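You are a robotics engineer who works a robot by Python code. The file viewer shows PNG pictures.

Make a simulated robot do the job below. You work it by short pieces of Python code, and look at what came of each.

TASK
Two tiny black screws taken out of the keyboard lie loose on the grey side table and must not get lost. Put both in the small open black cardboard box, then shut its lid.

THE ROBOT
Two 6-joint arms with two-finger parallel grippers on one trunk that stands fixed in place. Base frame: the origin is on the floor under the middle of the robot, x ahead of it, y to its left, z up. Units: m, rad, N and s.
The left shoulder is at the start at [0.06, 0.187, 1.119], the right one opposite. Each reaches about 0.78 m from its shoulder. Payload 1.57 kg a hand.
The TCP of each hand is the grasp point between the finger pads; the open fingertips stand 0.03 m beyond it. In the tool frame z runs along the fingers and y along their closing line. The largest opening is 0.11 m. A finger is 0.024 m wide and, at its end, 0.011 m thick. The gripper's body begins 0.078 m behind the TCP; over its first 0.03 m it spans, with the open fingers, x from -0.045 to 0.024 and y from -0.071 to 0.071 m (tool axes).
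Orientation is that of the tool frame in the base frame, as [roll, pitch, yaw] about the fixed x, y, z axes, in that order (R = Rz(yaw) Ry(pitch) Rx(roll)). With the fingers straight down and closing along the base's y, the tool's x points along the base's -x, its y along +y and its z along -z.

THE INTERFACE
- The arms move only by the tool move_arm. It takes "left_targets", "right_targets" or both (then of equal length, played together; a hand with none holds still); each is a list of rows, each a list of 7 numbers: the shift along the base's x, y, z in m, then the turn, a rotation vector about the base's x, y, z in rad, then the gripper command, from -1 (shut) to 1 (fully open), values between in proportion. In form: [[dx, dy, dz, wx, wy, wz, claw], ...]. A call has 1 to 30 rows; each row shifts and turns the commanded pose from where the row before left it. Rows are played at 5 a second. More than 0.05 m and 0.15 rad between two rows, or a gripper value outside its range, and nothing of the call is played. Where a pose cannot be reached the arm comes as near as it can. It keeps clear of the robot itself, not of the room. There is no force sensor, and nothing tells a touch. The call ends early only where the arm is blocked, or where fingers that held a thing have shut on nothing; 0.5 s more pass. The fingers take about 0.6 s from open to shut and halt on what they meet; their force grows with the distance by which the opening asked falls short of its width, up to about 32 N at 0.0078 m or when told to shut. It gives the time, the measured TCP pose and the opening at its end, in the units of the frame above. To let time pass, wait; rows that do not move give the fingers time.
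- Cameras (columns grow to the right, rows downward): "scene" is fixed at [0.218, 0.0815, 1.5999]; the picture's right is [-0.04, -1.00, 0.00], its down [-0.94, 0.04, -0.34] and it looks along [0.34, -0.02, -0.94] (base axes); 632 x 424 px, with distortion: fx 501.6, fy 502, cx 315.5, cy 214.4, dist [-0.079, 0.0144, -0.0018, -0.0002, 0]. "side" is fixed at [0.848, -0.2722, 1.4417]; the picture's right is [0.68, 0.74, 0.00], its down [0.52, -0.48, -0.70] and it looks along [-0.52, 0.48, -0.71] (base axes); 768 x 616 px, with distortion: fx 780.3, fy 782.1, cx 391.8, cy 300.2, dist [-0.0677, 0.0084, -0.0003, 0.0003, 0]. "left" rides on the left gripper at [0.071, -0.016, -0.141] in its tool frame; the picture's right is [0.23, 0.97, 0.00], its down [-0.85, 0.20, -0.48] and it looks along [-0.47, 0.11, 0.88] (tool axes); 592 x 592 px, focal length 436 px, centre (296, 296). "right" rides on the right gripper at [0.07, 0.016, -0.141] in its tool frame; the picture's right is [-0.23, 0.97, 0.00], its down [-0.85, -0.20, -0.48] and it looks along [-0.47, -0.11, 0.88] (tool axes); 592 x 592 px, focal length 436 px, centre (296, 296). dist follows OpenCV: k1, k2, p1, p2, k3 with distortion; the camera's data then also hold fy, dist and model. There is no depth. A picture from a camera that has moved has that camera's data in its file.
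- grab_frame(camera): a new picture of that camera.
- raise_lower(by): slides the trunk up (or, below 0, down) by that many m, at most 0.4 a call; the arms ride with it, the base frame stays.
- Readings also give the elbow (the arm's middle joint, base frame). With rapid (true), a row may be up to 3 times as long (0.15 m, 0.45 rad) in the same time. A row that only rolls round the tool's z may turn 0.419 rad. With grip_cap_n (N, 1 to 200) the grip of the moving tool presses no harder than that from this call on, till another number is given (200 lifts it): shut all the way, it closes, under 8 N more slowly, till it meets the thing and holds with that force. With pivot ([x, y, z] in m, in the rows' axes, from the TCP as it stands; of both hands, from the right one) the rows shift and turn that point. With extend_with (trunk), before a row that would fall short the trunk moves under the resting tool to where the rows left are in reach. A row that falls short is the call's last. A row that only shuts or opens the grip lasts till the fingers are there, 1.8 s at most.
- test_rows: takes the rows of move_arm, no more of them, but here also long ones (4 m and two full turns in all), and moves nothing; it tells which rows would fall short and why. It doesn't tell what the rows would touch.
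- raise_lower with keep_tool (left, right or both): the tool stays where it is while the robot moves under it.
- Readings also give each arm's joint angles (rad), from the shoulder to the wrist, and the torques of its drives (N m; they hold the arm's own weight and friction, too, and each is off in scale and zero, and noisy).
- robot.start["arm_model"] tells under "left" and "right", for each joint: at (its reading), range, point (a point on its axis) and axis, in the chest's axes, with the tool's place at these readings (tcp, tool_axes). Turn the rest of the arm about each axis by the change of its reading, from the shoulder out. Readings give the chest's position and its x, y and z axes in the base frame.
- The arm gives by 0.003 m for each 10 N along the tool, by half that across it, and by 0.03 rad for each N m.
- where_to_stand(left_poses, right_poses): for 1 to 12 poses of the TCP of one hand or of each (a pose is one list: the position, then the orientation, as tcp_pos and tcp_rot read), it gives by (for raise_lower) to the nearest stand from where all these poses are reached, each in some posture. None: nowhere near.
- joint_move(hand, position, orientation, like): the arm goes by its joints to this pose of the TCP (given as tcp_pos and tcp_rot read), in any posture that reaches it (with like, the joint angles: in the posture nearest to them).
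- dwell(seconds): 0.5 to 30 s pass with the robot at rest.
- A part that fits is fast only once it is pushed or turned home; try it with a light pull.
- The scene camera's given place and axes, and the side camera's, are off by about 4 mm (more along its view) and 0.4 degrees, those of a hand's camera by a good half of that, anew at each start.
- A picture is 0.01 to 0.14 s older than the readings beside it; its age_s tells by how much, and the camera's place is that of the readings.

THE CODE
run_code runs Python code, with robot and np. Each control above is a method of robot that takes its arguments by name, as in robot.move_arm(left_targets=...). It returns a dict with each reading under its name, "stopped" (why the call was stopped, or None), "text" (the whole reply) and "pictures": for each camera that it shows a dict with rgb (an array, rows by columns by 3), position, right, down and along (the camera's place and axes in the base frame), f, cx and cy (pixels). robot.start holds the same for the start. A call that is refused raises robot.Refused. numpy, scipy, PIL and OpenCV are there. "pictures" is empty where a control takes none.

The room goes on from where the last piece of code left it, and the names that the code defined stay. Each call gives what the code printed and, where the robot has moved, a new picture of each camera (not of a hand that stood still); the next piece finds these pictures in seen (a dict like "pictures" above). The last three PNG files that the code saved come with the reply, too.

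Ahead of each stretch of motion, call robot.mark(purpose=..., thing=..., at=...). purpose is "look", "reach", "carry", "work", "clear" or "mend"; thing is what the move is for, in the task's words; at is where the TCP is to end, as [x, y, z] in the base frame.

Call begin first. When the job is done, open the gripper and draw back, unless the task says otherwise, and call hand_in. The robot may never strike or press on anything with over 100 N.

Request:
begin()

```text
The code runs in /workdir/runs/start0.
clock: 0.0
left_tcp_pos: [0.4172, 0.2545, 1.0497]
left_tcp_rot: [3.141, -0.003, 3.141]
left_gripper_width: 0.1097
left_joint angles: [0.183, 0.325, 0.0, 1.719, 0.0, 1.098, -0.183]
left_joint torques: [-0.19, -9.35, 0.05, -3.76, -0.05, 0.06, 0.02]
left_elbow: [0.1806, 0.2088, 1.3807]
right_tcp_pos: [0.4735, -0.1452, 0.9572]
right_tcp_rot: [3.141, -0.002, -3.141]
right_gripper_width: 0.1099
right_joint angles: [-0.099, 0.634, 0.0, 1.6, 0.0, 0.908, 0.099]
right_joint torques: [1.4, -8.12, -0.3, -5.26, 0.09, -0.07, 0.17]
right_elbow: [0.2575, -0.1671, 1.3281]
trunk travel left (down, up): [-0.647, 0.343]
chest position: [0.002, 0.0011, 1.1192]
chest axes: [[1.0, 0.0, -0.0015], [0.0, 1.0, -0.0003], [0.0015, 0.0003, 1.0]]
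at 0 s; pictures: scene, right, left, side
```

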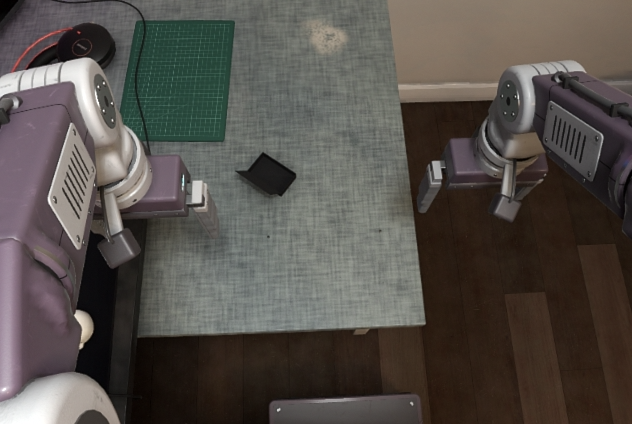

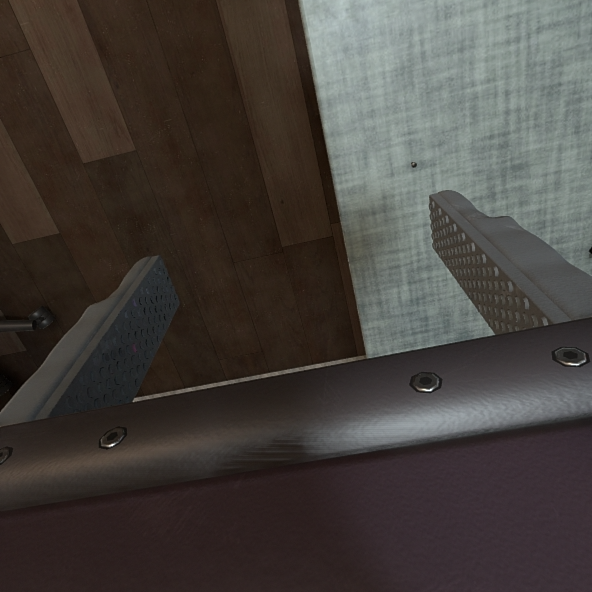

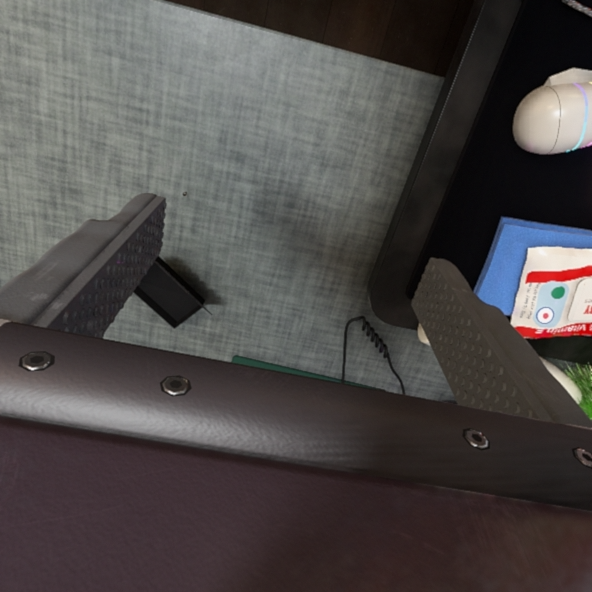

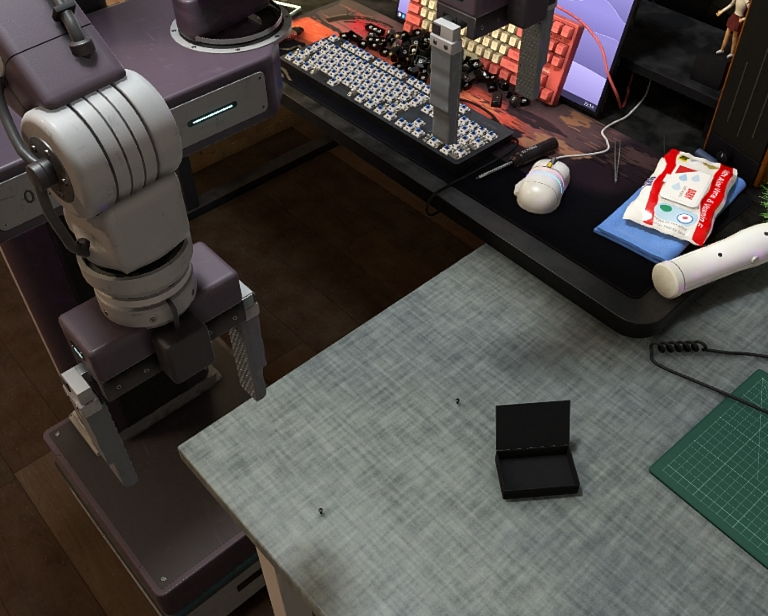

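```python
import cv2, json
from PIL import Image
S=robot.start
print(S.keys())
P=S['pictures']
for k,v in P.items():
    print(k,{a:(b if a!='rgb' else b.shape) for a,b in v.items()})
print(S['arm_model'])
def crop(pic,x0,y0,x1,y1,s,name,gam=1.0):
    im=pic['rgb'][y0:y1,x0:x1]
    im=(255*(im/255.)**gam).astype(np.uint8)
    im=cv2.resize(im,None,fx=s,fy=s,interpolation=cv2.INTER_CUBIC)
    Image.fromarray(im).save(name)
crop(P['side'],440,380,600,520,6,'a.png',0.55)
crop(P['scene'],220,135,320,250,8,'b.png',0.55)
crop(P['side'],300,490,345,535,16,'c.png',0.8)
```

```text
dict_keys(['stopped', 'text', 'clock', 'left_tcp_pos', 'left_tcp_rot', 'left_gripper_width', 'left_joint angles', 'left_joint torques', 'left_elbow', 'right_tcp_pos', 'right_tcp_rot', 'right_gripper_width', 'right_joint angles', 'right_joint torques', 'right_elbow', 'trunk travel left (down, up)', 'chest position', 'chest axes', 'pictures', 'arm_model'])
scene {'position': array([0.218 , 0.0815, 1.5999]), 'right': array([-0.0442, -0.999 ,  0.    ]), 'down': array([-0.9378,  0.0415, -0.3447]), 'along': array([ 0.3444, -0.0153, -0.9387]), 'f': 501.6, 'cx': 315.5, 'cy': 214.4, 'fy': 502.0, 'dist': array([-0.079 ,  0.0144, -0.0018, -0.0002,  0.    ]), 'model': 'radial', 'age_s': 0.044, 'rgb': (424, 632, 3)}
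right {'position': array([ 0.4034, -0.1283,  1.0982]), 'right': array([ 2.282e-01,  9.736e-01, -7.000e-04]), 'down': array([ 0.8556, -0.2002,  0.4773]), 'along': array([ 0.4646, -0.1096, -0.8787]), 'f': 436.2, 'cx': 296.0, 'cy': 296.0, 'age_s': 0.015, 'rgb': (592, 592, 3)}
left {'position': array([0.3453, 0.2375, 1.1917]), 'right': array([-0.2272,  0.9738, -0.0025]), 'down': array([0.8559, 0.2009, 0.4765]), 'along': array([ 0.4645,  0.1062, -0.8792]), 'f': 436.2, 'cx': 296.0, 'cy': 296.0, 'age_s': 0.043, 'rgb': (592, 592, 3)}
side {'position': array([ 0.848 , -0.2722,  1.4417]), 'right': array([0.6771, 0.7359, 0.    ]), 'down': array([ 0.5233, -0.4815, -0.7031]), 'along': array([-0.5174,  0.476 , -0.7111]), 'f': 780.3, 'cx': 391.8, 'cy': 300.2, 'fy': 782.1, 'dist': array([-0.0677,  0.0084, -0.0003,  0.0003,  0.    ]), 'model': 'radial', 'age_s': 0.022, 'rgb': (616, 768, 3)}
{'left': {'at': [0.18291, 0.32393, 0.0, 1.71932, 0.0, 1.09799, -0.18291], 'range': [[-2.25147, 2.25147], [-0.31416, 2.70526], [0.0, 0.0], [0.03491, 2.56563], [-2.86234, 2.86234], [-0.95993, 2.00713], [-3.00197, 3.00197]], 'point': [[0.0585, 0.1871, -0.0995], [0.0584, 0.187, 0.0005], [0.0851, 0.192, 0.0818], [0.1785, 0.2092, 0.2609], [0.2639, 0.225, 0.2541], [0.4136, 0.2527, 0.1766], [0.4138, 0.2528, 0.1066]], 'axis': [[-0.0015, -0.0003, 1.0], [-0.1819, 0.9833, 0.0], [0.0, 0.0, 0.0], [-0.1819, 0.9833, 0.0], [-0.8763, -0.1621, 0.4536], [-0.1819, 0.9833, 0.0], [-0.002, -0.0004, 1.0]], 'slides': [False, False, False, False, False, False, False], 'tcp': [0.4141, 0.2528, -0.0664], 'tool_axes': [[-1.0, -0.0001, -0.002], [-0.0001, 1.0, 0.0004], [0.002, 0.0004, -1.0]]}, 'right': {'at': [-0.09948, 0.6339, 0.0, 1.60047, -0.00017, 0.9067, 0.09948], 'range': [[-2.25147, 2.25147], [-0.31416, 2.70526], [0.0, 0.0], [0.03491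, 2.56563], [-2.86234, 2.86234], [-0.95993, 2.00713], [-3.00197, 3.00197]], 'point': [[0.0585, -0.1877, -0.0996], [0.0584, -0.1877, 0.0004], [0.1088, -0.1827, 0.0695], [0.2532, -0.1683, 0.2111], [0.3368, -0.16, 0.188], [0.4709, -0.1466, 0.0829], [0.471, -0.1466, 0.0129]], 'axis': [[0.0015, 0.0003, -1.0], [-0.0992, 0.9951, 0.0002], [0.0, 0.0, 0.0], [-0.0992, 0.9951, 0.0002], [0.7848, 0.0784, -0.6148], [-0.0993, 0.9951, 0.0], [0.002, 0.0002, -1.0]], 'slides': [False, False, False, False, False, False, False], 'tcp': [0.4714, -0.1465, -0.1601], 'tool_axes': [[-1.0, 0.0, -0.002], [0.0, 1.0, 0.0002], [0.002, 0.0002, -1.0]]}}
at 0 s; pictures: a.png, b.png, c.png
```

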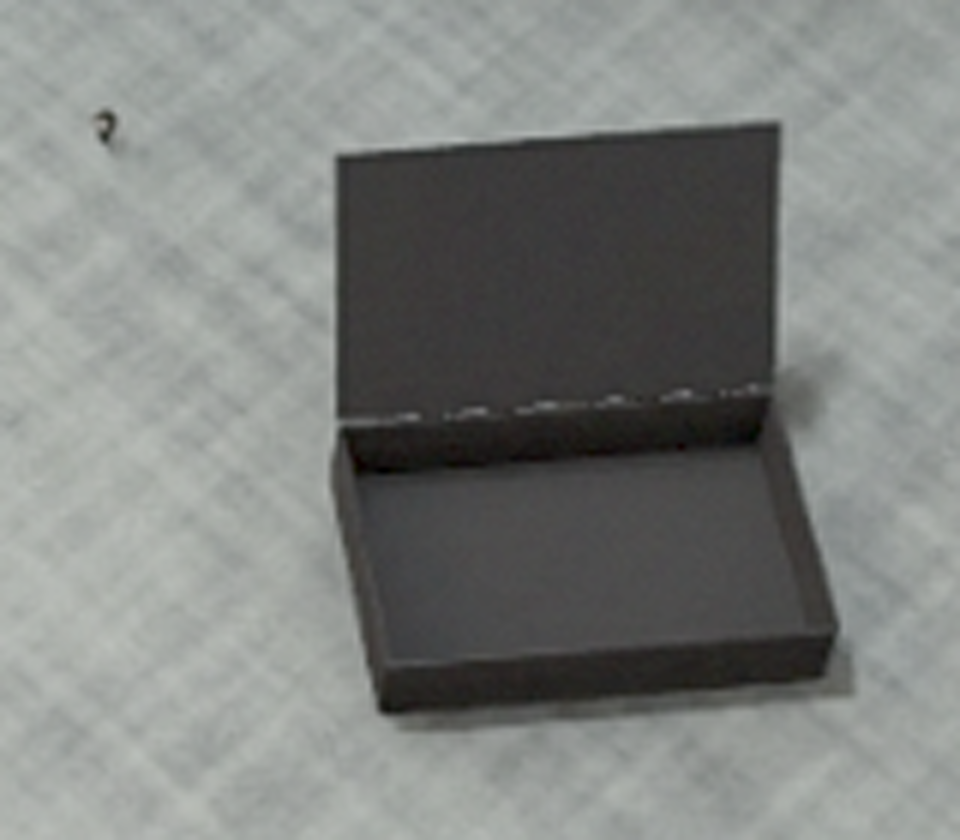

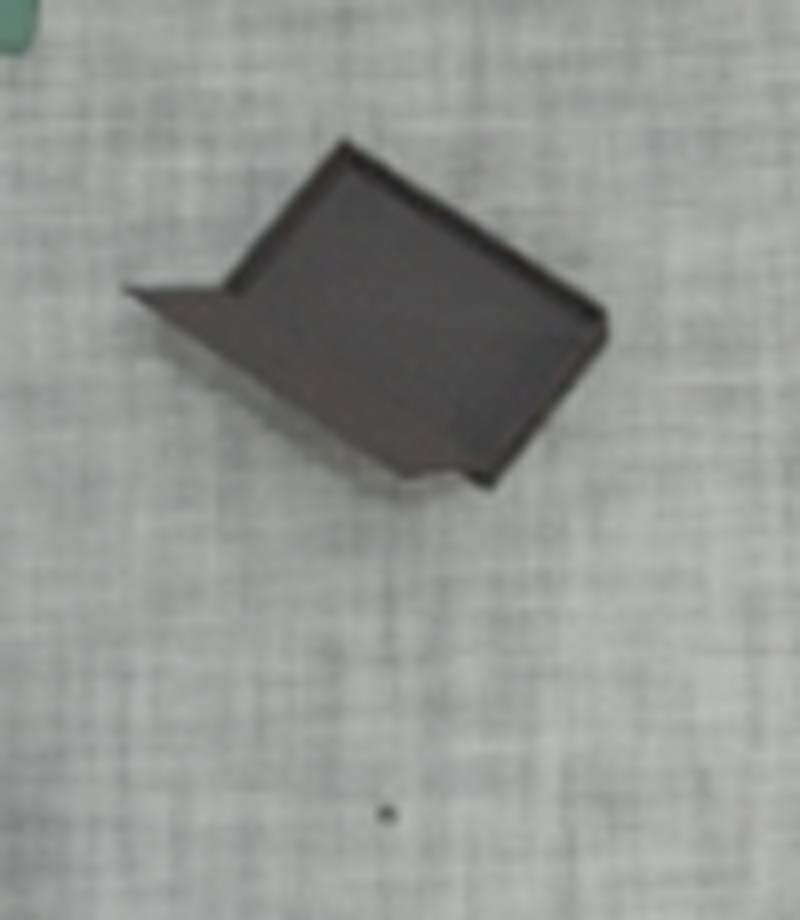

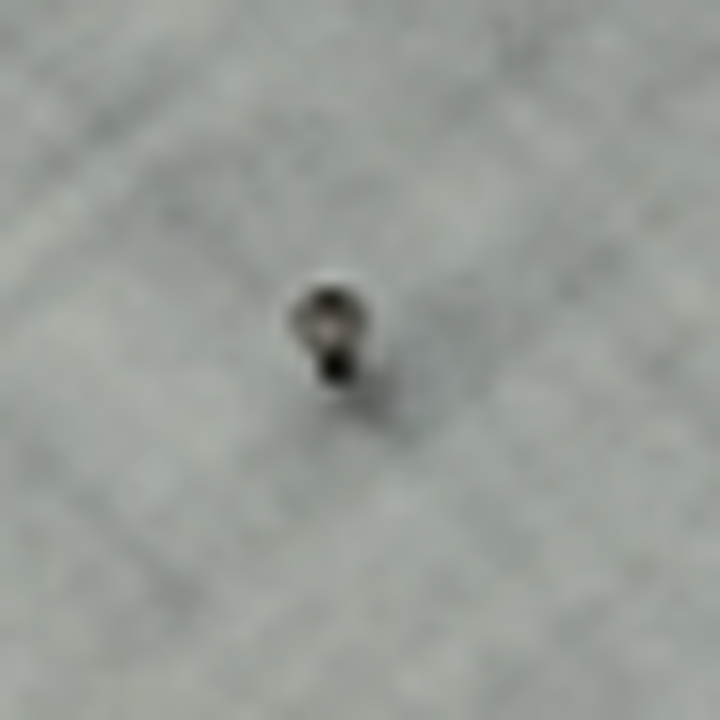

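```python
def ray(pic,u,v):
    fx=pic['f'];fy=pic.get('fy',fx)
    K=np.array([[fx,0,pic['cx']],[0,fy,pic['cy']],[0,0,1.]])
    d=pic.get('dist',None)
    p=cv2.undistortPoints(np.array([[[u,v]]],float),K,None if d is None else np.array(d))[0,0]
    r=p[0]*np.array(pic['right'])+p[1]*np.array(pic['down'])+np.array(pic['along'])
    return np.array(pic['position']),r/np.linalg.norm(r)
def proj(pic,X):
    X=np.atleast_2d(X)-pic['position']
    c=np.stack([X@pic['right'],X@pic['down'],X@pic['along']],1)
    fx=pic['f'];fy=pic.get('fy',fx)
    K=np.array([[fx,0,pic['cx']],[0,fy,pic['cy']],[0,0,1.]])
    d=pic.get('dist',np.zeros(5))
    return cv2.projectPoints(c,np.zeros(3),np.zeros(3),K,np.array(d))[0][:,0]
def tri(rays):
    A=np.zeros((3,3));b=np.zeros(3)
    for o,d in rays:
        M=np.eye(3)-np.outer(d,d);A+=M;b+=M@o
    X=np.linalg.solve(A,b)
    return X,[round(float(np.linalg.norm(np.cross(X-o,d))),4) for o,d in rays]
def onz(r,z):
    o,d=r;return o+d*(z-o[2])/d[2]
np.set_printoptions(precision=4,suppress=True)
def ca(x,y): return (440+(x+.5)/6-.5,380+(y+.5)/6-.5)
def cb(x,y): return (220+(x+.5)/8-.5,135+(y+.5)/8-.5)
pairs={'screwA':((106,125),(387,813)),'lidL':((336,157),(408,478)),'lidR':((780,122),(122,289)),'frontL':((385,664),(606,313)),'frontR':((838,626),(345,139)),'hingeL':((338,424),(462,470)),'hingeR':((776,390),(226,289))}
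for k,(a,b) in pairs.items():
    print(k,*tri([ray(P['side'],*ca(*a)),ray(P['scene'],*cb(*b))]))
def blob(pic,u,v,r=6):
    g=pic['rgb'][v-r:v+r+1,u-r:u+r+1].astype(float).mean(2)
    w=np.clip(np.median(g)*0.8-g,0,None)
    yy,xx=np.mgrid[-r:r+1,-r:r+1]
    return u+(w*xx).sum()/w.sum(),v+(w*yy).sum()/w.sum()
A={'scene':blob(P['scene'],268,236),'side':blob(P['side'],457,401),'left':blob(P['left'],185,193)}
B={'scene':blob(P['scene'],380,230),'side':blob(P['side'],321,511),'right':blob(P['right'],414,164)}
for D in (A,B):
    print(D,*tri([ray(P[k],*v) for k,v in D.items()]))
print('corner',*tri([ray(P['scene'],425,322),ray(P['side'],178,448)]))
crop(P['right'],394,144,434,184,16,'a.png',0.8)
crop(P['left'],165,173,205,213,16,'b.png',0.8)
crop(P['side'],437,381,477,421,16,'c.png',0.8)
```

```text
screwA [0.4983 0.1541 0.7276] [0.0021, 0.0021]
lidL [0.5577 0.1445 0.7837] [0.0013, 0.0013]
lidR [0.6061 0.2079 0.7839] [0.0015, 0.0015]
frontL [0.6163 0.1001 0.7379] [0.0022, 0.0022]
frontR [0.6648 0.1619 0.7389] [0.0015, 0.0015]
hingeL [0.5777 0.1335 0.7355] [0.0039, 0.0039]
hingeR [0.6267 0.1909 0.7397] [0.0006, 0.0006]
{'scene': (np.float64(267.7839681637294), np.float64(236.3177942012507)), 'side': (np.float64(457.49359135461174), np.float64(400.8282650582223)), 'left': (np.float64(184.46516192345436), np.float64(193.9807000327118))} [0.4977 0.1521 0.7289] [0.0041, 0.0012, 0.0037]
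{'scene': (np.float64(379.50864745011086), np.float64(230.35343680709533)), 'side': (np.float64(320.7871889228466), np.float64(511.2232270941184)), 'right': (np.float64(413.75960890087663), np.float64(164.82771409305462))} [ 0.5015 -0.0503  0.7256] [0.0016, 0.0014, 0.0002]
corner [ 0.3319 -0.1163  0.7195] [0.0014, 0.0014]
at 0 s; pictures: a.png, b.png, c.png
```

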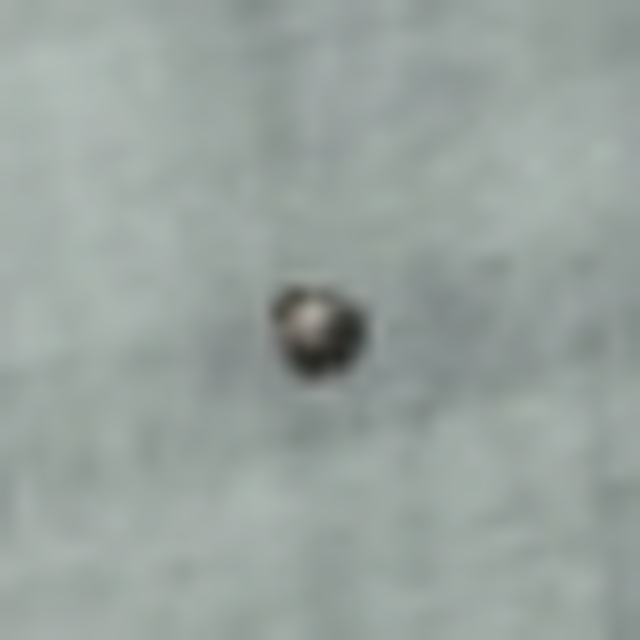

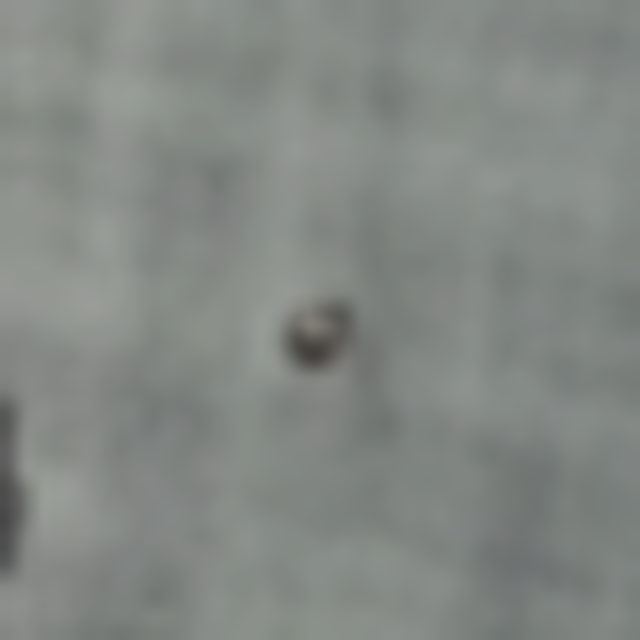

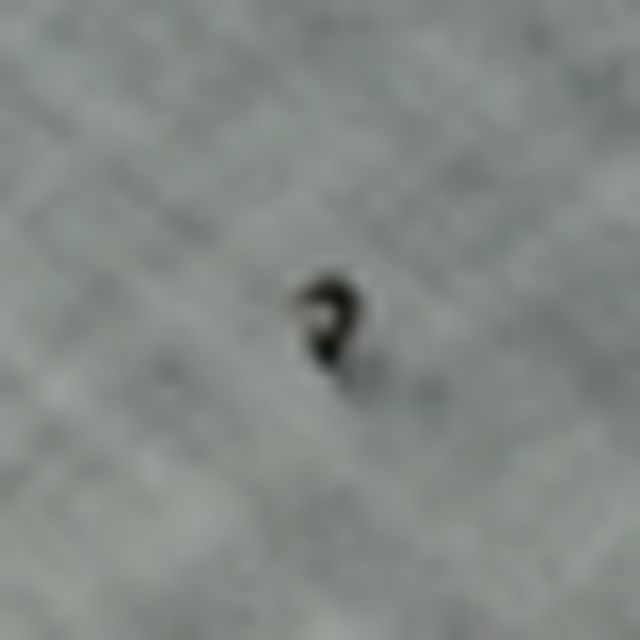

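```python
from scipy.spatial.transform import Rotation as Rot
R0=np.diag([-1.,1,-1])
def Rz(a): return Rot.from_euler('z',a,degrees=True).as_matrix()
def ori(yaw,tilt=0,tdir=None):
    # fingers lean to point toward heading tdir
    if tdir is None: tdir=yaw
    ax=Rz(tdir)@np.array([0,-1.,0])
    return Rot.from_rotvec(ax*np.radians(tilt)).as_matrix()@Rz(yaw)@R0
def eul(R): return Rot.from_matrix(R).as_euler('xyz')
def Rof(e): return Rot.from_euler('xyz',e).as_matrix()
def test(hand,tip,R,st=None):
    st=st or S
    p=np.array(tip)-R[:,2]*0.03
    row=list(p-np.array(st[hand+'_tcp_pos']))+list(Rot.from_matrix(R@Rof(st[hand+'_tcp_rot']).T).as_rotvec())+[0]
    return robot.test_rows(**{hand+'_targets':[[float(x) for x in row]]})['text']
for t in (32,38,44):
    print('R',t,test('right',[0.62,0.146,0.73],ori(52,t)))
for t in (8,12,18):
    print('L',t,test('left',[0.62,0.146,0.73],ori(-38,t)))
print(test('left',[0.5015,-0.05,0.722],ori(-38)))
print(test('right',[0.5015,-0.05,0.722],ori(30)))
crop(P['right'],410,170,530,290,7,'a.png',0.7)
crop(P['right'],100,235,220,355,7,'b.png',0.5)
crop(P['side'],40,260,300,500,4,'c.png',0.7)
```

```text
R 32 every row is in reach
R 38 every row is in reach
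R 44 every row is in reach
L 8 every row is in reach
L 12 every row is in reach
L 18 every row is in reach
left hand would fall short: row 1 (row 1: the arm would meet the other arm; short by 0.018 m and 0.035 rad; the last pose is in reach with the trunk moved by -0.15 m; with extend_with the robot looks for a place from which the rows are in reach)
every row is in reach
at 0 s; pictures: scene, side, a.png, b.png, c.png
```

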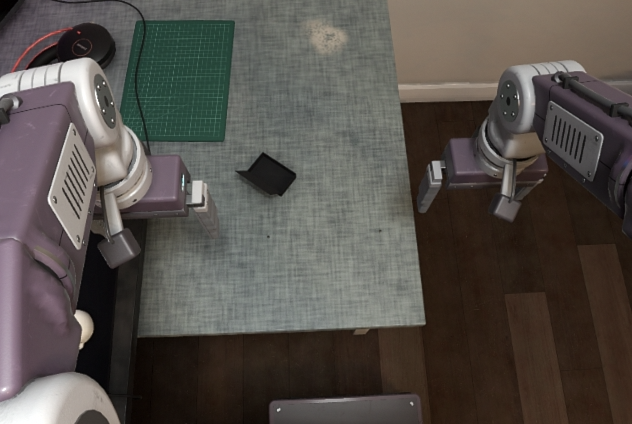

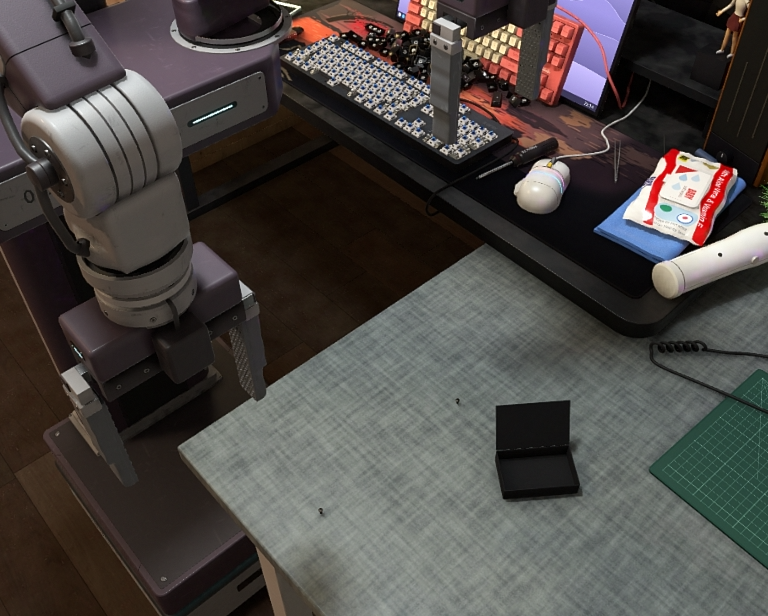

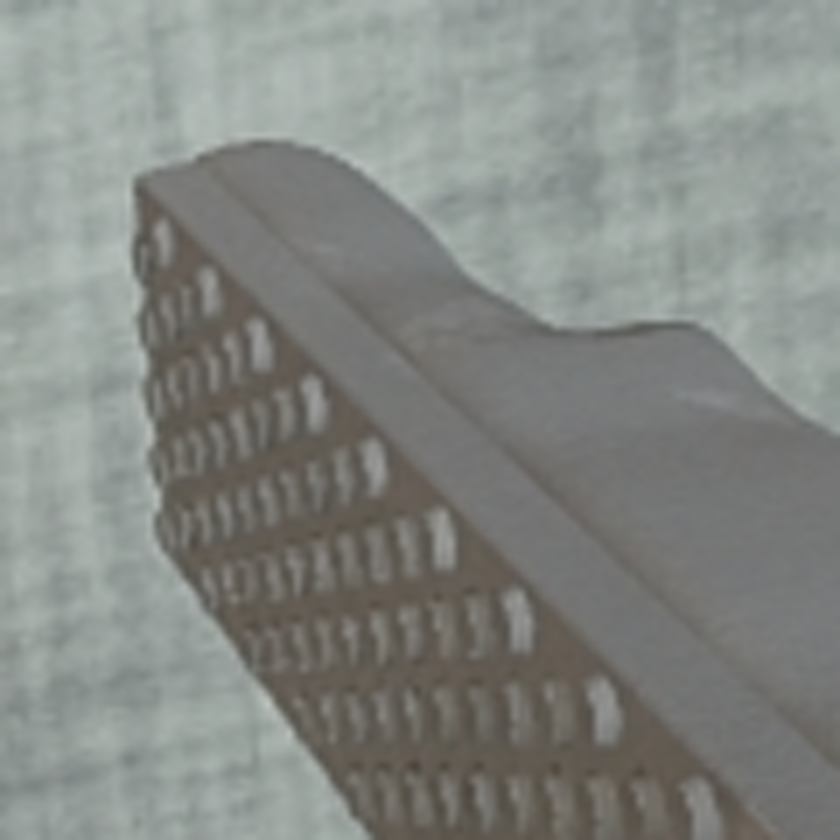

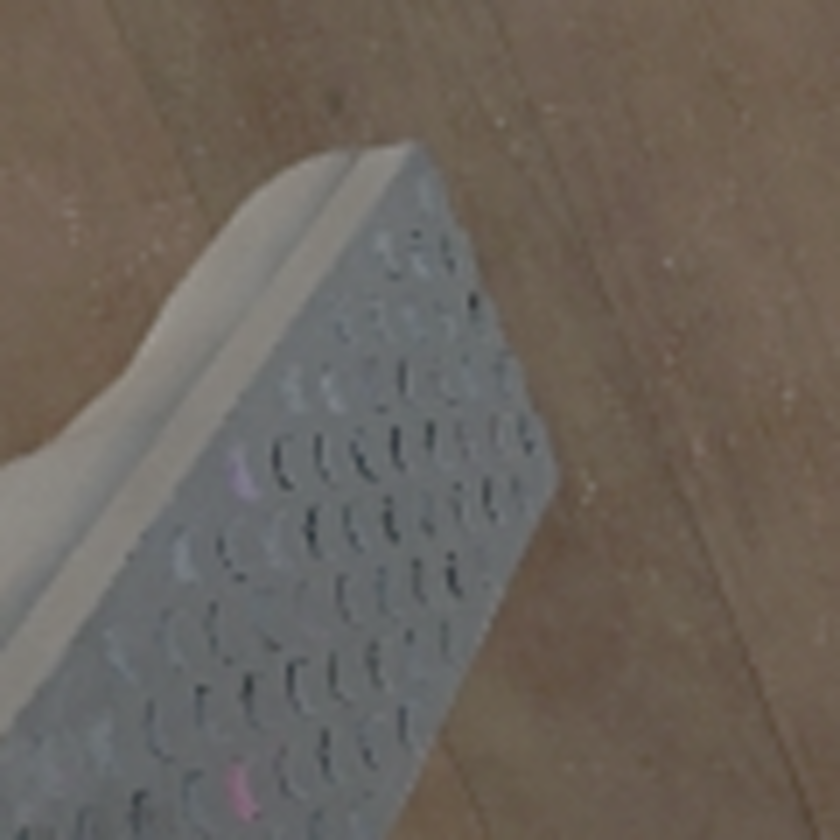

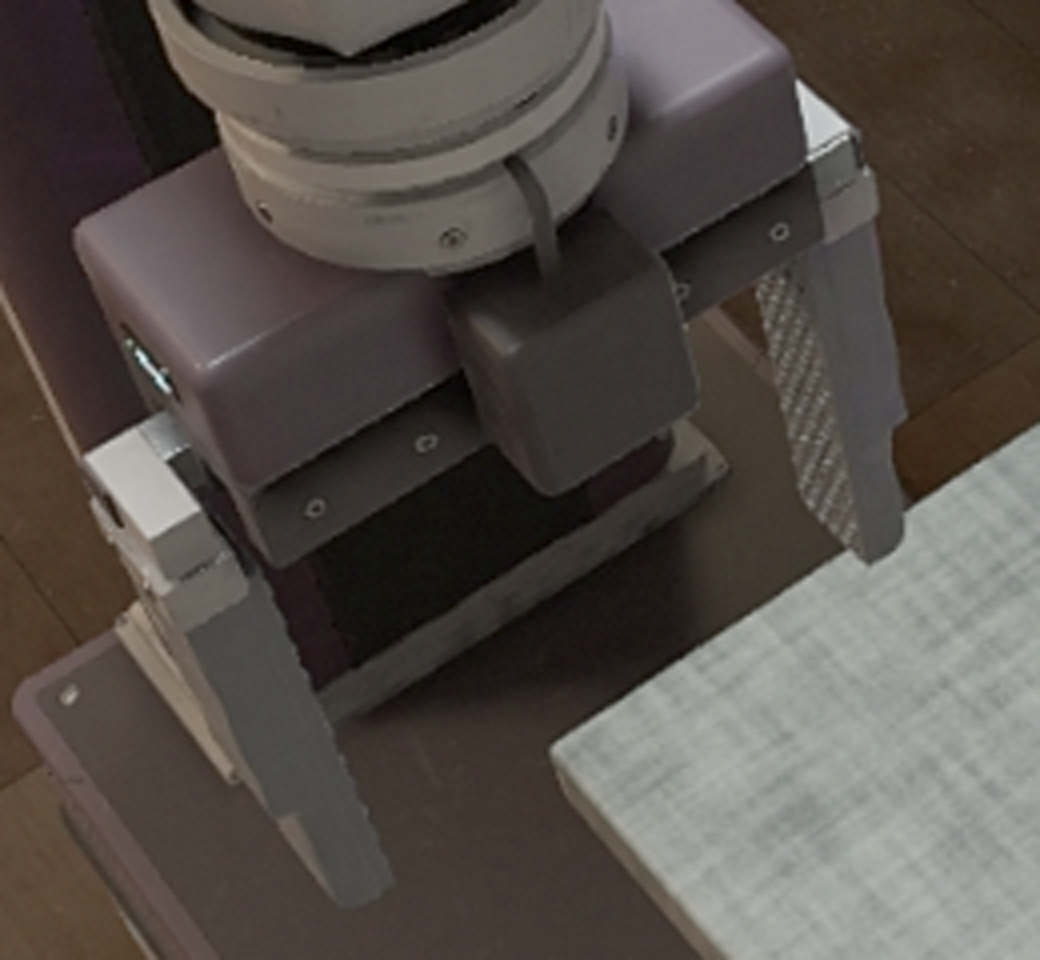

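```python
ST=dict(S)
CMD={h:dict(p=np.array(S[h+'_tcp_pos']),R=Rof(S[h+'_tcp_rot']),g=1.0) for h in('left','right')}
def claw(w): return float(np.clip(2*w/0.11-1,-1,1))
def rows_to(hand,wps,step=0.035,rstep=0.12):
    # wps: (tip position, R, claw[, n rows]); returns rows and the last commanded state
    c=CMD[hand];p,R,g=c['p'].copy(),c['R'].copy(),c['g'];rows=[]
    for wp in wps:
        tip,R1,g1=np.array(wp[0],float),wp[1],wp[2]
        t0=p+R[:,2]*0.03;Ra=R.copy();g0=g
        rv=Rot.from_matrix(R1@Ra.T).as_rotvec()
        n=wp[3] if len(wp)>3 else max(1,int(np.ceil(max(np.linalg.norm(tip-t0)/step,np.linalg.norm(rv)/rstep))))
        for i in range(1,n+1):
            s=i/n;Rn=Rot.from_rotvec(rv*s).as_matrix()@Ra
            pn=t0+(tip-t0)*s-Rn[:,2]*0.03;g=g0+(g1-g0)*s
            rows.append([float(x) for x in list(pn-p)+list(rv/n)+[g]]);p,R=pn,Rn
    return rows,dict(p=p,R=R,g=g)
def tipof(hand,st=None):
    st=st or ST
    return np.array(st[hand+'_tcp_pos'])+Rof(st[hand+'_tcp_rot'])[:,2]*0.03
LOG=[]
def go(hand,wps,step=0.035,rstep=0.12,**kw):
    global ST
    rows,c=rows_to(hand,wps,step,rstep)
    r=robot.move_arm(**{hand+'_targets':rows},**kw)
    CMD[hand]=c;ST=r;LOG.append(r)
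    print('rows',len(rows),'stopped',r['stopped'],'tip',tipof(hand),'cmd tip',c['p']+c['R'][:,2]*0.03,'rot err',Rot.from_matrix(Rof(r[hand+'_tcp_rot'])@c['R'].T).as_rotvec(),'w',r[hand+'_gripper_width'],'tq',r[hand+'_joint torques'],'chest',r['chest position'])
    return r
robot.mark(purpose='reach',thing='first tiny black screw',at=[0.5015,-0.0503,0.752])
r1=go('right',[([0.497,-0.065,0.83],R0,claw(0.045)),([0.5015,-0.0503,0.775],R0,claw(0.024))])
print(r1['text'])
```

```text
rows 6 stopped None tip [ 0.5006 -0.0524  0.7761] cmd tip [ 0.5015 -0.0503  0.775 ] rot err [-0.0006 -0.004  -0.0016] w 0.0241 tq [1.7, -10.36, -0.35, -4.08, 0.09, -0.08, 0.2] chest [0.0022, 0.0015, 1.1192]
clock: 2.4
left_tcp_pos: [0.417, 0.2543, 1.0512]
left_tcp_rot: [3.141, -0.003, 3.141]
left_gripper_width: 0.1097
left_joint angles: [0.183, 0.325, 0.0, 1.717, 0.0, 1.1, -0.185]
left_joint torques: [-0.14, -9.8, -0.01, -3.54, -0.03, 0.05, 0.06]
left_elbow: [0.1806, 0.2088, 1.3807]
right_tcp_pos: [0.5005, -0.0524, 0.8061]
right_tcp_rot: [-3.141, 0.004, 3.14]
right_gripper_width: 0.0241
right_joint angles: [-0.298, 1.1, 0.0, 1.335, 0.0, 0.702, 0.3]
right_joint torques: [1.7, -10.36, -0.35, -4.08, 0.09, -0.08, 0.2]
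right_elbow: [0.3172, -0.1066, 1.2178]
right joints allow a turn about the tool's z of: [2.618, -3.316]
trunk travel left (down, up): [-0.647, 0.343]
chest position: [0.0022, 0.0015, 1.1192]
chest axes: [[1.0, 0.0, -0.0016], [0.0, 1.0, -0.0006], [0.0016, 0.0006, 1.0]]
at 2 s; pictures: scene, right, side
```

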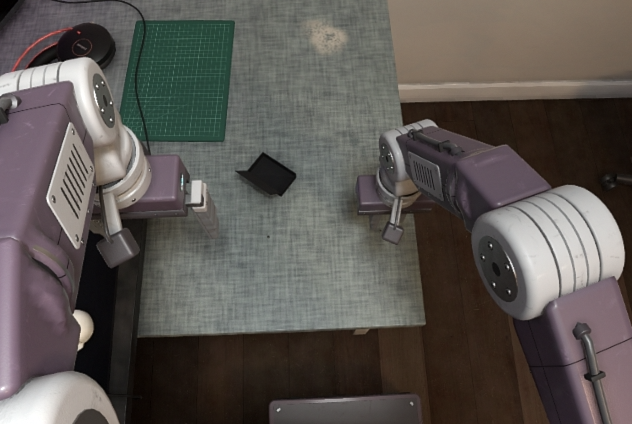

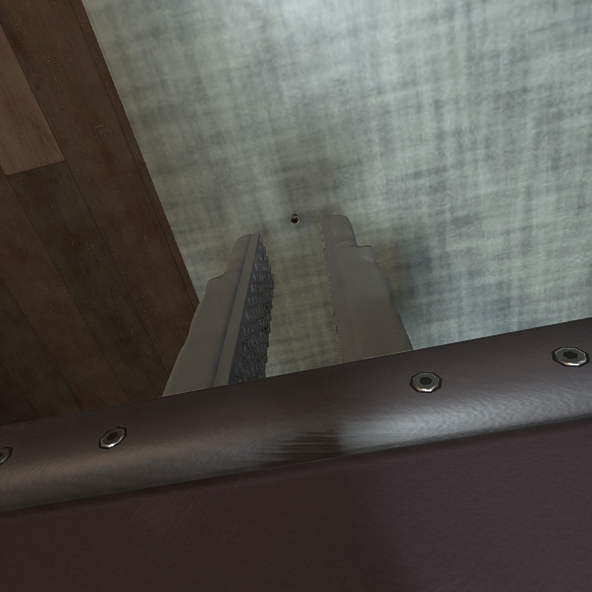

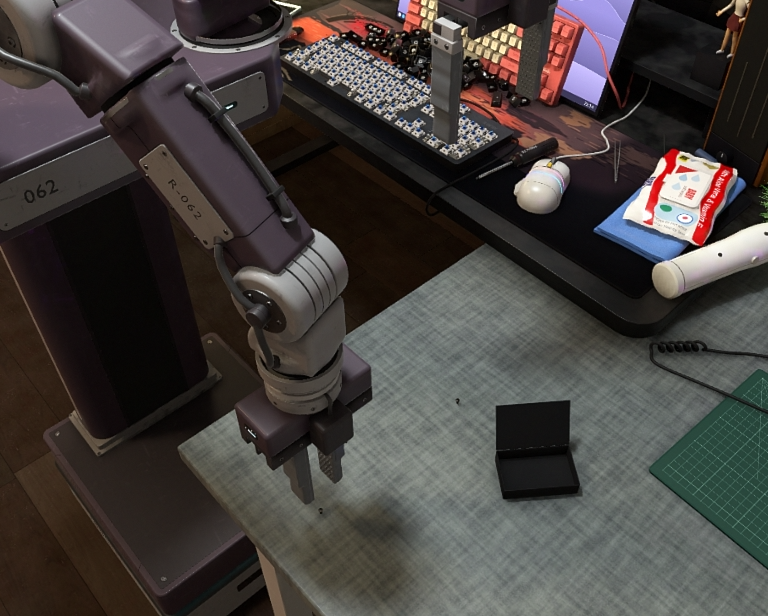

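```python
def avg(cam,n=6):
    ps=[robot.grab_frame(camera=cam)['pictures'][cam] for i in range(n)]
    p=dict(ps[-1]);p['rgb']=np.mean([q['rgb'].astype(float) for q in ps],0).round().astype(np.uint8);return p
R1=avg('right');S1=avg('side')
print({k:v for k,v in R1.items() if k!='rgb'})
def ortho(pic,z,x0,x1,y0,y1,res=0.0005):
    xs=np.arange(x0,x1,res);ys=np.arange(y0,y1,res)
    X,Y=np.meshgrid(xs,ys,indexing='ij')
    uv=proj(pic,np.stack([X.ravel(),Y.ravel(),np.full(X.size,z)],1)).astype(np.float32)
    g=pic['rgb'].astype(np.float32).mean(2)
    return cv2.remap(g,uv[:,0].reshape(X.shape),uv[:,1].reshape(X.shape),cv2.INTER_CUBIC,borderValue=0)
def hp(a): return cv2.GaussianBlur(a,(0,0),1.2)-cv2.GaussianBlur(a,(0,0),8)
def match(pa,pb,x,y,z=0.721,h=0.014,s=0.009,res=0.0005):
    a=hp(ortho(pa,z,x-h-s,x+h+s-1e-6,y-h-s,y+h+s-1e-6,res));b=hp(ortho(pb,z,x-h-s,x+h+s-1e-6,y-h-s,y+h+s-1e-6,res))
    k=int(round(s/res));m=cv2.matchTemplate(b,a[k:-k,k:-k],cv2.TM_CCOEFF_NORMED)
    i,j=np.unravel_index(m.argmax(),m.shape)
    if min(i,j)==0 or max(i,j)>=2*k: return None
    f=lambda l,c,r:0.5*(l-r)/(l-2*c+r)
    dx=(i+f(*m[i-1:i+2,j])-k)*res;dy=(j+f(*m[i,j-1:j+2])-k)*res
    return m[i,j],proj(pa,[x,y,z])[0],proj(pb,[x+dx,y+dy,z])[0]
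for x in (0.42,0.45,0.48,0.505):
    for y in (-0.08,-0.05,-0.02,0.01,0.04):
        m=match(R1,P['right'],x,y)
        if m and m[0]>0.6: print(round(float(m[0]),2),*tri([ray(R1,*m[1]),ray(P['right'],*m[2])]))
b1=blob(R1,294,218,9);print(b1,*tri([ray(R1,*b1),ray(P['right'],*B['right'])]))
crop(R1,230,190,360,320,7,'a.png',0.7)
crop(R1,280,204,310,234,24,'b.png',0.7)
crop(S1,280,450,360,530,10,'c.png',0.7)
```

```text
{'position': array([ 0.43  , -0.0349,  0.944 ]), 'right': array([0.2259, 0.9742, 0.0005]), 'down': array([ 0.8542, -0.1984,  0.4806]), 'along': array([ 0.4683, -0.1081, -0.8769]), 'f': 436.2, 'cx': 296.0, 'cy': 296.0, 'age_s': 0.022}
0.94 [ 0.4194 -0.0792  0.7241] [0.0007, 0.0007]
0.98 [ 0.4492 -0.0792  0.7244] [0.0005, 0.0005]
0.95 [ 0.4491 -0.0496  0.7257] [0.0005, 0.0005]
0.95 [ 0.449  -0.0203  0.7271] [0.0004, 0.0004]
0.99 [0.4488 0.0084 0.7294] [0.0004, 0.0004]
0.98 [0.4484 0.0359 0.7337] [0.0005, 0.0005]
0.96 [ 0.4788 -0.0793  0.7247] [0.0004, 0.0004]
0.94 [ 0.4787 -0.0497  0.7256] [0.0003, 0.0003]
0.97 [ 0.4784 -0.0204  0.7274] [0.0002, 0.0002]
0.99 [0.4778 0.0082 0.7301] [0.0001, 0.0001]
0.99 [0.4769 0.0354 0.7349] [0.0, 0.0]
0.84 [ 0.5014 -0.0493  0.7317] [0.0, 0.0]
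0.67 [ 0.5029 -0.0204  0.7272] [0.0, 0.0]
0.99 [0.5024 0.0084 0.729 ] [0.0001, 0.0001]
0.98 [0.5017 0.0366 0.7315] [0.0002, 0.0002]
(np.float64(294.22029860904337), np.float64(219.14636947552)) [ 0.4997 -0.0519  0.7323] [0.0001, 0.0001]
at 2 s; pictures: a.png, b.png, c.png
```

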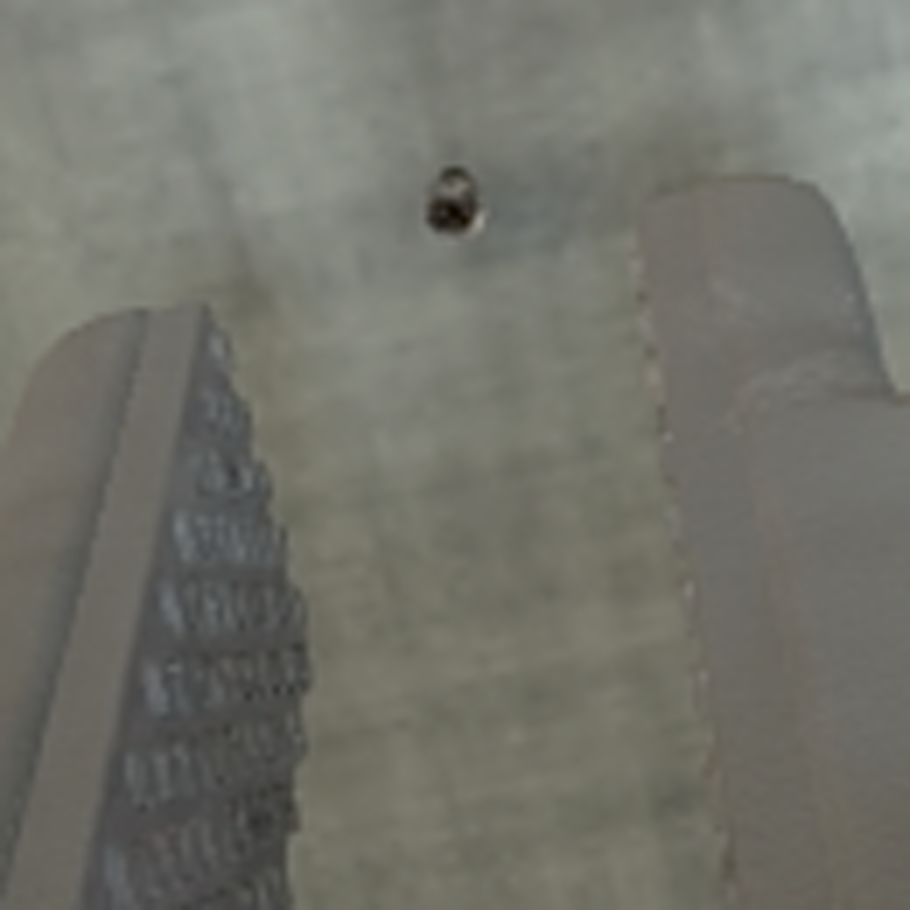

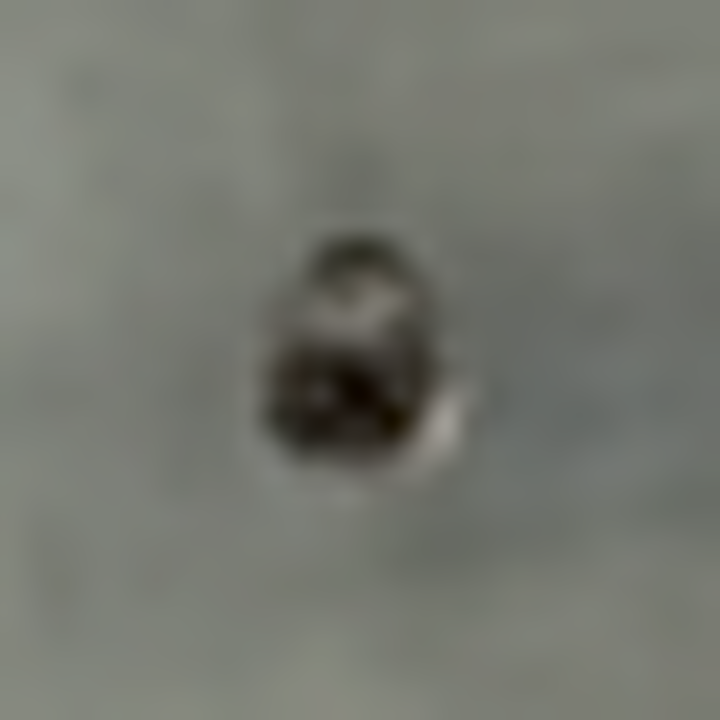

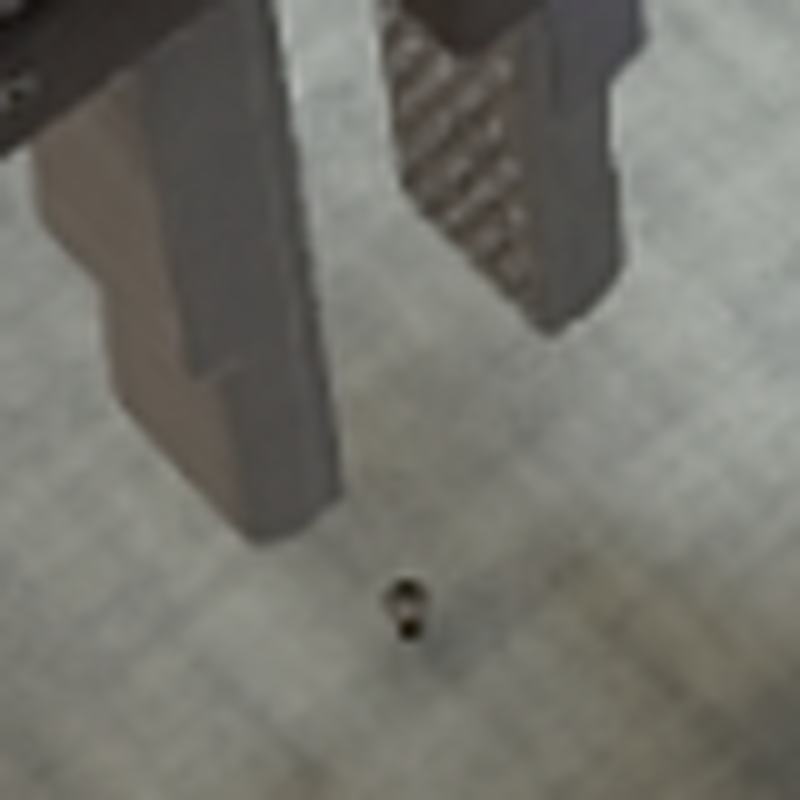

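```python
from scipy.optimize import least_squares
def cp(x0,y0,s,x,y): return np.array([x0+(x+.5)/s-.5,y0+(y+.5)/s-.5])
def axes(p): return np.stack([p['right'],p['down'],p['along']],1)
def perturb(p,d):
    q=dict(p);M=Rot.from_rotvec(d[3:6]).as_matrix()@Rot.from_matrix(axes(p)).as_matrix()
    q['position']=np.array(p['position'])+d[:3];q['right'],q['down'],q['along']=M.T;return q
def toolcam(hand):
    Rt=Rof(S[hand+'_tcp_rot']);p=P[hand]
    q={k:v for k,v in p.items() if k!='rgb'}
    q['position']=np.array([0.07,0.016,-0.141] if hand=='right' else [0.071,-0.016,-0.141])
    q['right'],q['down'],q['along']=(Rt.T@axes(p)).T;return q
def fitmount(hand,obs):
    t=toolcam(hand)
    def res(d):
        q=perturb(t,d);r=[]
        for (sx,sy,w,uv,sg) in obs:
            r+=list((proj(q,[sx*(0.012+d[7]),sy*(w/2+d[6]),0.03])[0]-uv)/sg)
        return np.r_[r,d[:3]/0.003,d[3:6]/0.006,d[6]/0.001,d[7]/0.001]
    s=least_squares(res,np.zeros(8),x_scale=0.001)
    print(s.x,np.sqrt(np.diag(np.linalg.inv(s.jac.T@s.jac))),s.fun.round(1))
    return perturb(t,s.x)
obsR=[(1,1,0.11,cp(410,170,7,137,178),.4),(-1,1,0.11,cp(410,170,7,158,540),.8),(1,-1,0.11,cp(100,235,7,416,141),.4),(-1,-1,0.11,cp(100,235,7,558,480),.8),
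      (1,-1,0.024,cp(230,190,7,207,303),.4),(1,1,0.024,cp(230,190,7,638,205),.4),(-1,-1,0.024,cp(230,190,7,308,660),2)]
TC={'right':fitmount('right',obsR)}
print(TC['right'])
```

```text
[-0.001  -0.0007  0.0032 -0.0047 -0.0012 -0.0023  0.0008 -0.0005] [0.001  0.0009 0.0007 0.0044 0.0056 0.0022 0.0001 0.0001] [-0.7 -0.7  1.8  1.9  0.7  0.8 -0.7 -1.5 -0.4 -0.3 -0.1  0.2 -0.2 -0.9
 -0.3 -0.2  1.1 -0.8 -0.2 -0.4  0.8 -0.5]
{'position': array([ 0.069 ,  0.0153, -0.1378]), 'right': array([-0.2265,  0.974 , -0.004 ]), 'down': array([-0.8544, -0.2007, -0.4792]), 'along': array([-0.4676, -0.1051,  0.8777]), 'f': 436.2, 'cx': 296.0, 'cy': 296.0, 'age_s': 0.015}
at 2 s; pictures: none, as the robot has not moved
```

```python
C1=avg('scene');L0=avg('left')
FIX={'side':S1,'scene':C1}
VIEW={} # name: hand, picture, read pose
def addview(name,hand,pic,st): VIEW[name]=dict(hand=hand,pic=pic,p=np.array(st[hand+'_tcp_pos']),R=Rof(st[hand+'_tcp_rot']))
addview('r0','right',P['right'],S);addview('r1','right',R1,r1);addview('l0','left',L0,r1)
MOUNT={'right':obsR,'left':[]}
SIDEOBS=[('r0',1,1,0.11,cp(40,260,4,805,500),.8),('r0',-1,1,0.11,cp(40,260,4,868,564),.6),('r0',-1,-1,0.11,cp(40,260,4,394,884),.6),
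 ('r1',1,1,0.024,cp(280,450,10,402,186),.5),('r1',-1,1,0.024,cp(280,450,10,549,339),.4),('r1',-1,-1,0.024,cp(280,450,10,342,494),.5)]
MATCH=[];ZT=0.722
CAM={'side':S1,'scene':C1,'r0':P['right'],'r1':R1,'l0':L0}
def addmatches(a,b,xs,ys,ia=None,ib=None,thr=0.85,s=0.012):
    pa=dict(CAM[a]);pb=dict(CAM[b]);n=0
    if ia is not None: pa['rgb']=ia
    if ib is not None: pb['rgb']=ib
    for x in xs:
        for y in ys:
            ok=True
            for p in(pa,pb):
                uv=proj(p,[[x+i*.02,y+j*.02,ZT] for i in(-1,1) for j in(-1,1)]);H,W=p['rgb'].shape[:2]
                if uv.min()<0 or uv[:,0].max()>W or uv[:,1].max()>H: ok=False
            if not ok: continue
            if min(np.hypot(x-0.5015,y+0.05),np.hypot(x-0.498,y-0.152))<0.024: continue
            if np.hypot(x-0.61,y-0.155)<0.09: continue
            m=match(pa,pb,x,y,ZT,s=s)
            if m and m[0]>thr: MATCH.append((a,b,m[1],m[2]));n+=1
    print(a,b,n)
xs=np.arange(0.37,0.76,0.03);ys=np.arange(-0.09,0.26,0.03)
addmatches('side','scene',xs,ys,P['side']['rgb'],P['scene']['rgb'],thr=0.8)
addmatches('side','r0',xs,ys,P['side']['rgb']);addmatches('side','r1',xs,ys,P['side']['rgb']);addmatches('r0','r1',xs,ys);addmatches('side','l0',xs,ys,P['side']['rgb'])
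def nrm(pic,uv):
    fx=pic['f'];fy=pic.get('fy',fx);K=np.array([[fx,0,pic['cx']],[0,fy,pic['cy']],[0,0,1.]]);d=pic.get('dist')
    p=cv2.undistortPoints(np.array(uv,float).reshape(-1,1,2),K,None if d is None else np.array(d))[:,0]
    return np.c_[p,np.ones(len(p))]
POSE={}
def BA(verbose=True):
    global ZT
    names=list(VIEW);T0={h:toolcam(h) for h in('right','left')}
    groups={}
    for a,b,u,v in MATCH: groups.setdefault((a,b),[]).append(np.r_[u,v])
    groups={k:np.array(v) for k,v in groups.items()}
    def build(x):
        cam={'side':perturb(FIX['side'],x[0:6]),'scene':perturb(FIX['scene'],x[6:12])}
        tc={'right':perturb(T0['right'],x[12:18]),'left':perturb(T0['left'],x[18:24])};pose={}
        for i,n in enumerate(names):
            v=VIEW[n];d=x[27+6*i:33+6*i];R=Rot.from_rotvec(d[3:]).as_matrix()@v['R'];p=v['p']+d[:3];pose[n]=(p,R)
            q=dict(tc[v['hand']]);q['position']=p+R@q['position'];q['right'],q['down'],q['along']=(R@axes(tc[v['hand']])).T;q['rgb']=v['pic']['rgb'];cam[n]=q
        return cam,tc,pose
    def res(x,parts=False):
        cam,tc,pose=build(x);z=0.722+x[24];r=[]
        for (a,b),g in groups.items():
            d=nrm(cam[a],g[:,:2])@axes(cam[a]).T;o=cam[a]['position'];X=o+d*((z-o[2])/d[:,2])[:,None]
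            sc=cam[b]['f']/np.linalg.norm(X-cam[b]['position'],axis=1)
            e=((proj(cam[b],X)-g[:,2:])/(sc[:,None]*0.0003)).ravel()
            r.append(np.sign(e)*np.sqrt(4*np.log1p(e*e/4)))
        r2=[]
        pt=lambda sx,sy,w:np.array([sx*(0.012+x[26]),sy*(w/2+x[25]),0.03])
        for h in MOUNT:
            for sx,sy,w,uv,sg in MOUNT[h]: r2.append((proj(tc[h],pt(sx,sy,w))[0]-uv)/sg)
        for n,sx,sy,w,uv,sg in SIDEOBS: r2.append((proj(cam['side'],pose[n][0]+pose[n][1]@pt(sx,sy,w))[0]-uv)/sg)
        sig=np.r_[[.005]*3,[.007]*3,[.005]*3,[.007]*3,[.0025]*3,[.004]*3,[.0025]*3,[.004]*3,.05,.001,.001,([.0012]*3+[.003]*3)*len(names)]
        if parts: return np.concatenate(r),np.concatenate(r2),x/sig
        return np.concatenate(r+r2+[x/sig])
    s=least_squares(res,np.zeros(27+6*len(names)),x_scale=0.001)
    cam,tc,pose=build(s.x);CAM.update(cam);TC.update(tc);POSE.update(pose);ZT=0.722+s.x[24]
    a,b,c=res(s.x,True);cov=np.linalg.inv(s.jac.T@s.jac)
    if verbose: print('match rms',a.std(),'corner res',b.round(1),'priors',c.round(1))
    print('table',ZT,'pad',s.x[25:27])
    for i,n in enumerate(names):
        tip=pose[n][0]+pose[n][1][:,2]*0.03;j=27+6*i+2
        print(n,'tip',tip,'above table',round(tip[2]-ZT,4),'+-',round(np.sqrt(cov[j,j]+cov[24,24]-2*cov[j,24]),4),'z axis',pose[n][1][:,2])
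BA()
print(tri([ray(CAM['r1'],*cp(280,204,24,357,378)),ray(CAM['side'],*cp(280,450,10,407,600))]))
print('foot',onz(ray(CAM['r1'],*cp(280,204,24,362,285)),ZT),onz(ray(CAM['side'],*cp(280,450,10,410,630)),ZT))
```

```text
side scene 105
side r0 24
side r1 21
r0 r1 18
side l0 50
match rms 0.2703361899165328 corner res [-0.7 -0.9  1.9  1.9  1.   0.9 -0.4 -1.6 -1.  -0.1 -0.1  0.1 -0.2 -0.9
 -0.2  0.3  0.3  0.8  0.  -0.8 -0.3  0.4  0.  -0.5  0.4 -0. ] priors [ 0.2 -0.2  0.2 -0.1 -0.  -0.2  0.3 -0.1 -0.7 -0.7  0.   0.1 -0.4  0.1
  1.2 -0.1 -0.1 -0.1 -0.3 -0.3  0.3 -0.9 -0.4 -0.5  0.   0.8 -0.5  0.2
 -0.3  0.3 -0.3 -0.2 -0.3 -0.5  0.5 -0.   0.3  0.3 -0.   0.1 -0.2 -0.1
  0.8 -0.2  0.4]
table 0.7225497680950917 pad [ 0.0008 -0.0005]
r0 tip [ 0.4737 -0.1456  0.9275] above table 0.205 +- 0.0008 z axis [-0.0013 -0.0002 -1.    ]
r1 tip [ 0.5    -0.0518  0.7761] above table 0.0535 +- 0.0004 z axis [ 0.0031  0.0002 -1.    ]
l0 tip [0.4171 0.2542 1.021 ] above table 0.2985 +- 0.0015 z axis [-0.0023  0.0029 -1.    ]
(array([ 0.5018, -0.0529,  0.7294]), [0.0, 0.0])
foot [ 0.502  -0.0529  0.7225] [ 0.5013 -0.0528  0.7225]
at 2 s; pictures: none, as the robot has not moved
```

```python
def cmdtip(h): return CMD[h]['p']+CMD[h]['R'][:,2]*0.03
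def truetip(n): return POSE[n][0]+POSE[n][1][:,2]*0.03
SB=np.array([0.5018,-0.0529,0.7294])
off=cmdtip('right')-truetip('r1')
t=np.array([SB[0],SB[1],ZT+0.002])+off
r2=go('right',[(t+[0,0,0.012],R0,claw(0.016),3),(t,R0,claw(0.016),3)])
def newview(name,hand,st,links,xs,ys):
    pic=avg(hand);addview(name,hand,pic,st);v=VIEW[name]
    q=dict(TC[hand]);q['position']=v['p']+v['R']@q['position'];q['right'],q['down'],q['along']=(v['R']@axes(TC[hand])).T;q['rgb']=pic['rgb'];CAM[name]=q
    for l in links: addmatches(l,name,xs,ys,P['side']['rgb'] if l=='side' else None,thr=0.8,s=0.008)
    BA(False);return pic
R2=newview('r2','right',r2,['r1','side'],np.arange(0.39,0.56,0.02),np.arange(-0.095,0.1,0.02))
S2=avg('side')
crop(R2,230,200,360,330,7,'a.png',0.6)
crop(S2,280,460,360,540,10,'c.png',0.6)
print(proj(CAM['r2'],SB))
```

```text
rows 6 stopped None tip [ 0.5031 -0.0534  0.7229] cmd tip [ 0.5033 -0.0514  0.7235] rot err [-0.0016  0.002  -0.0016] w 0.0161 tq [1.48, -10.47, -0.13, -4.23, 0.03, -0.15, 0.17] chest [0.0024, 0.0015, 1.1192]
r1 r2 21
side r2 21
table 0.7218799661315399 pad [ 0.0009 -0.0005]
r0 tip [ 0.4739 -0.1458  0.9271] above table 0.2052 +- 0.0007 z axis [-0.0012 -0.0002 -1.    ]
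r1 tip [ 0.5003 -0.052   0.7755] above table 0.0536 +- 0.0004 z axis [ 0.0033  0.0001 -1.    ]
l0 tip [0.4171 0.2542 1.021 ] above table 0.2991 +- 0.0014 z axis [-0.0023  0.0029 -1.    ]
r2 tip [ 0.5027 -0.0529  0.724 ] above table 0.0021 +- 0.0004 z axis [-0.0023 -0.0015 -1.    ]
[[295.5151 254.8972]]
at 4 s; pictures: scene, right, side, a.png, c.png
```

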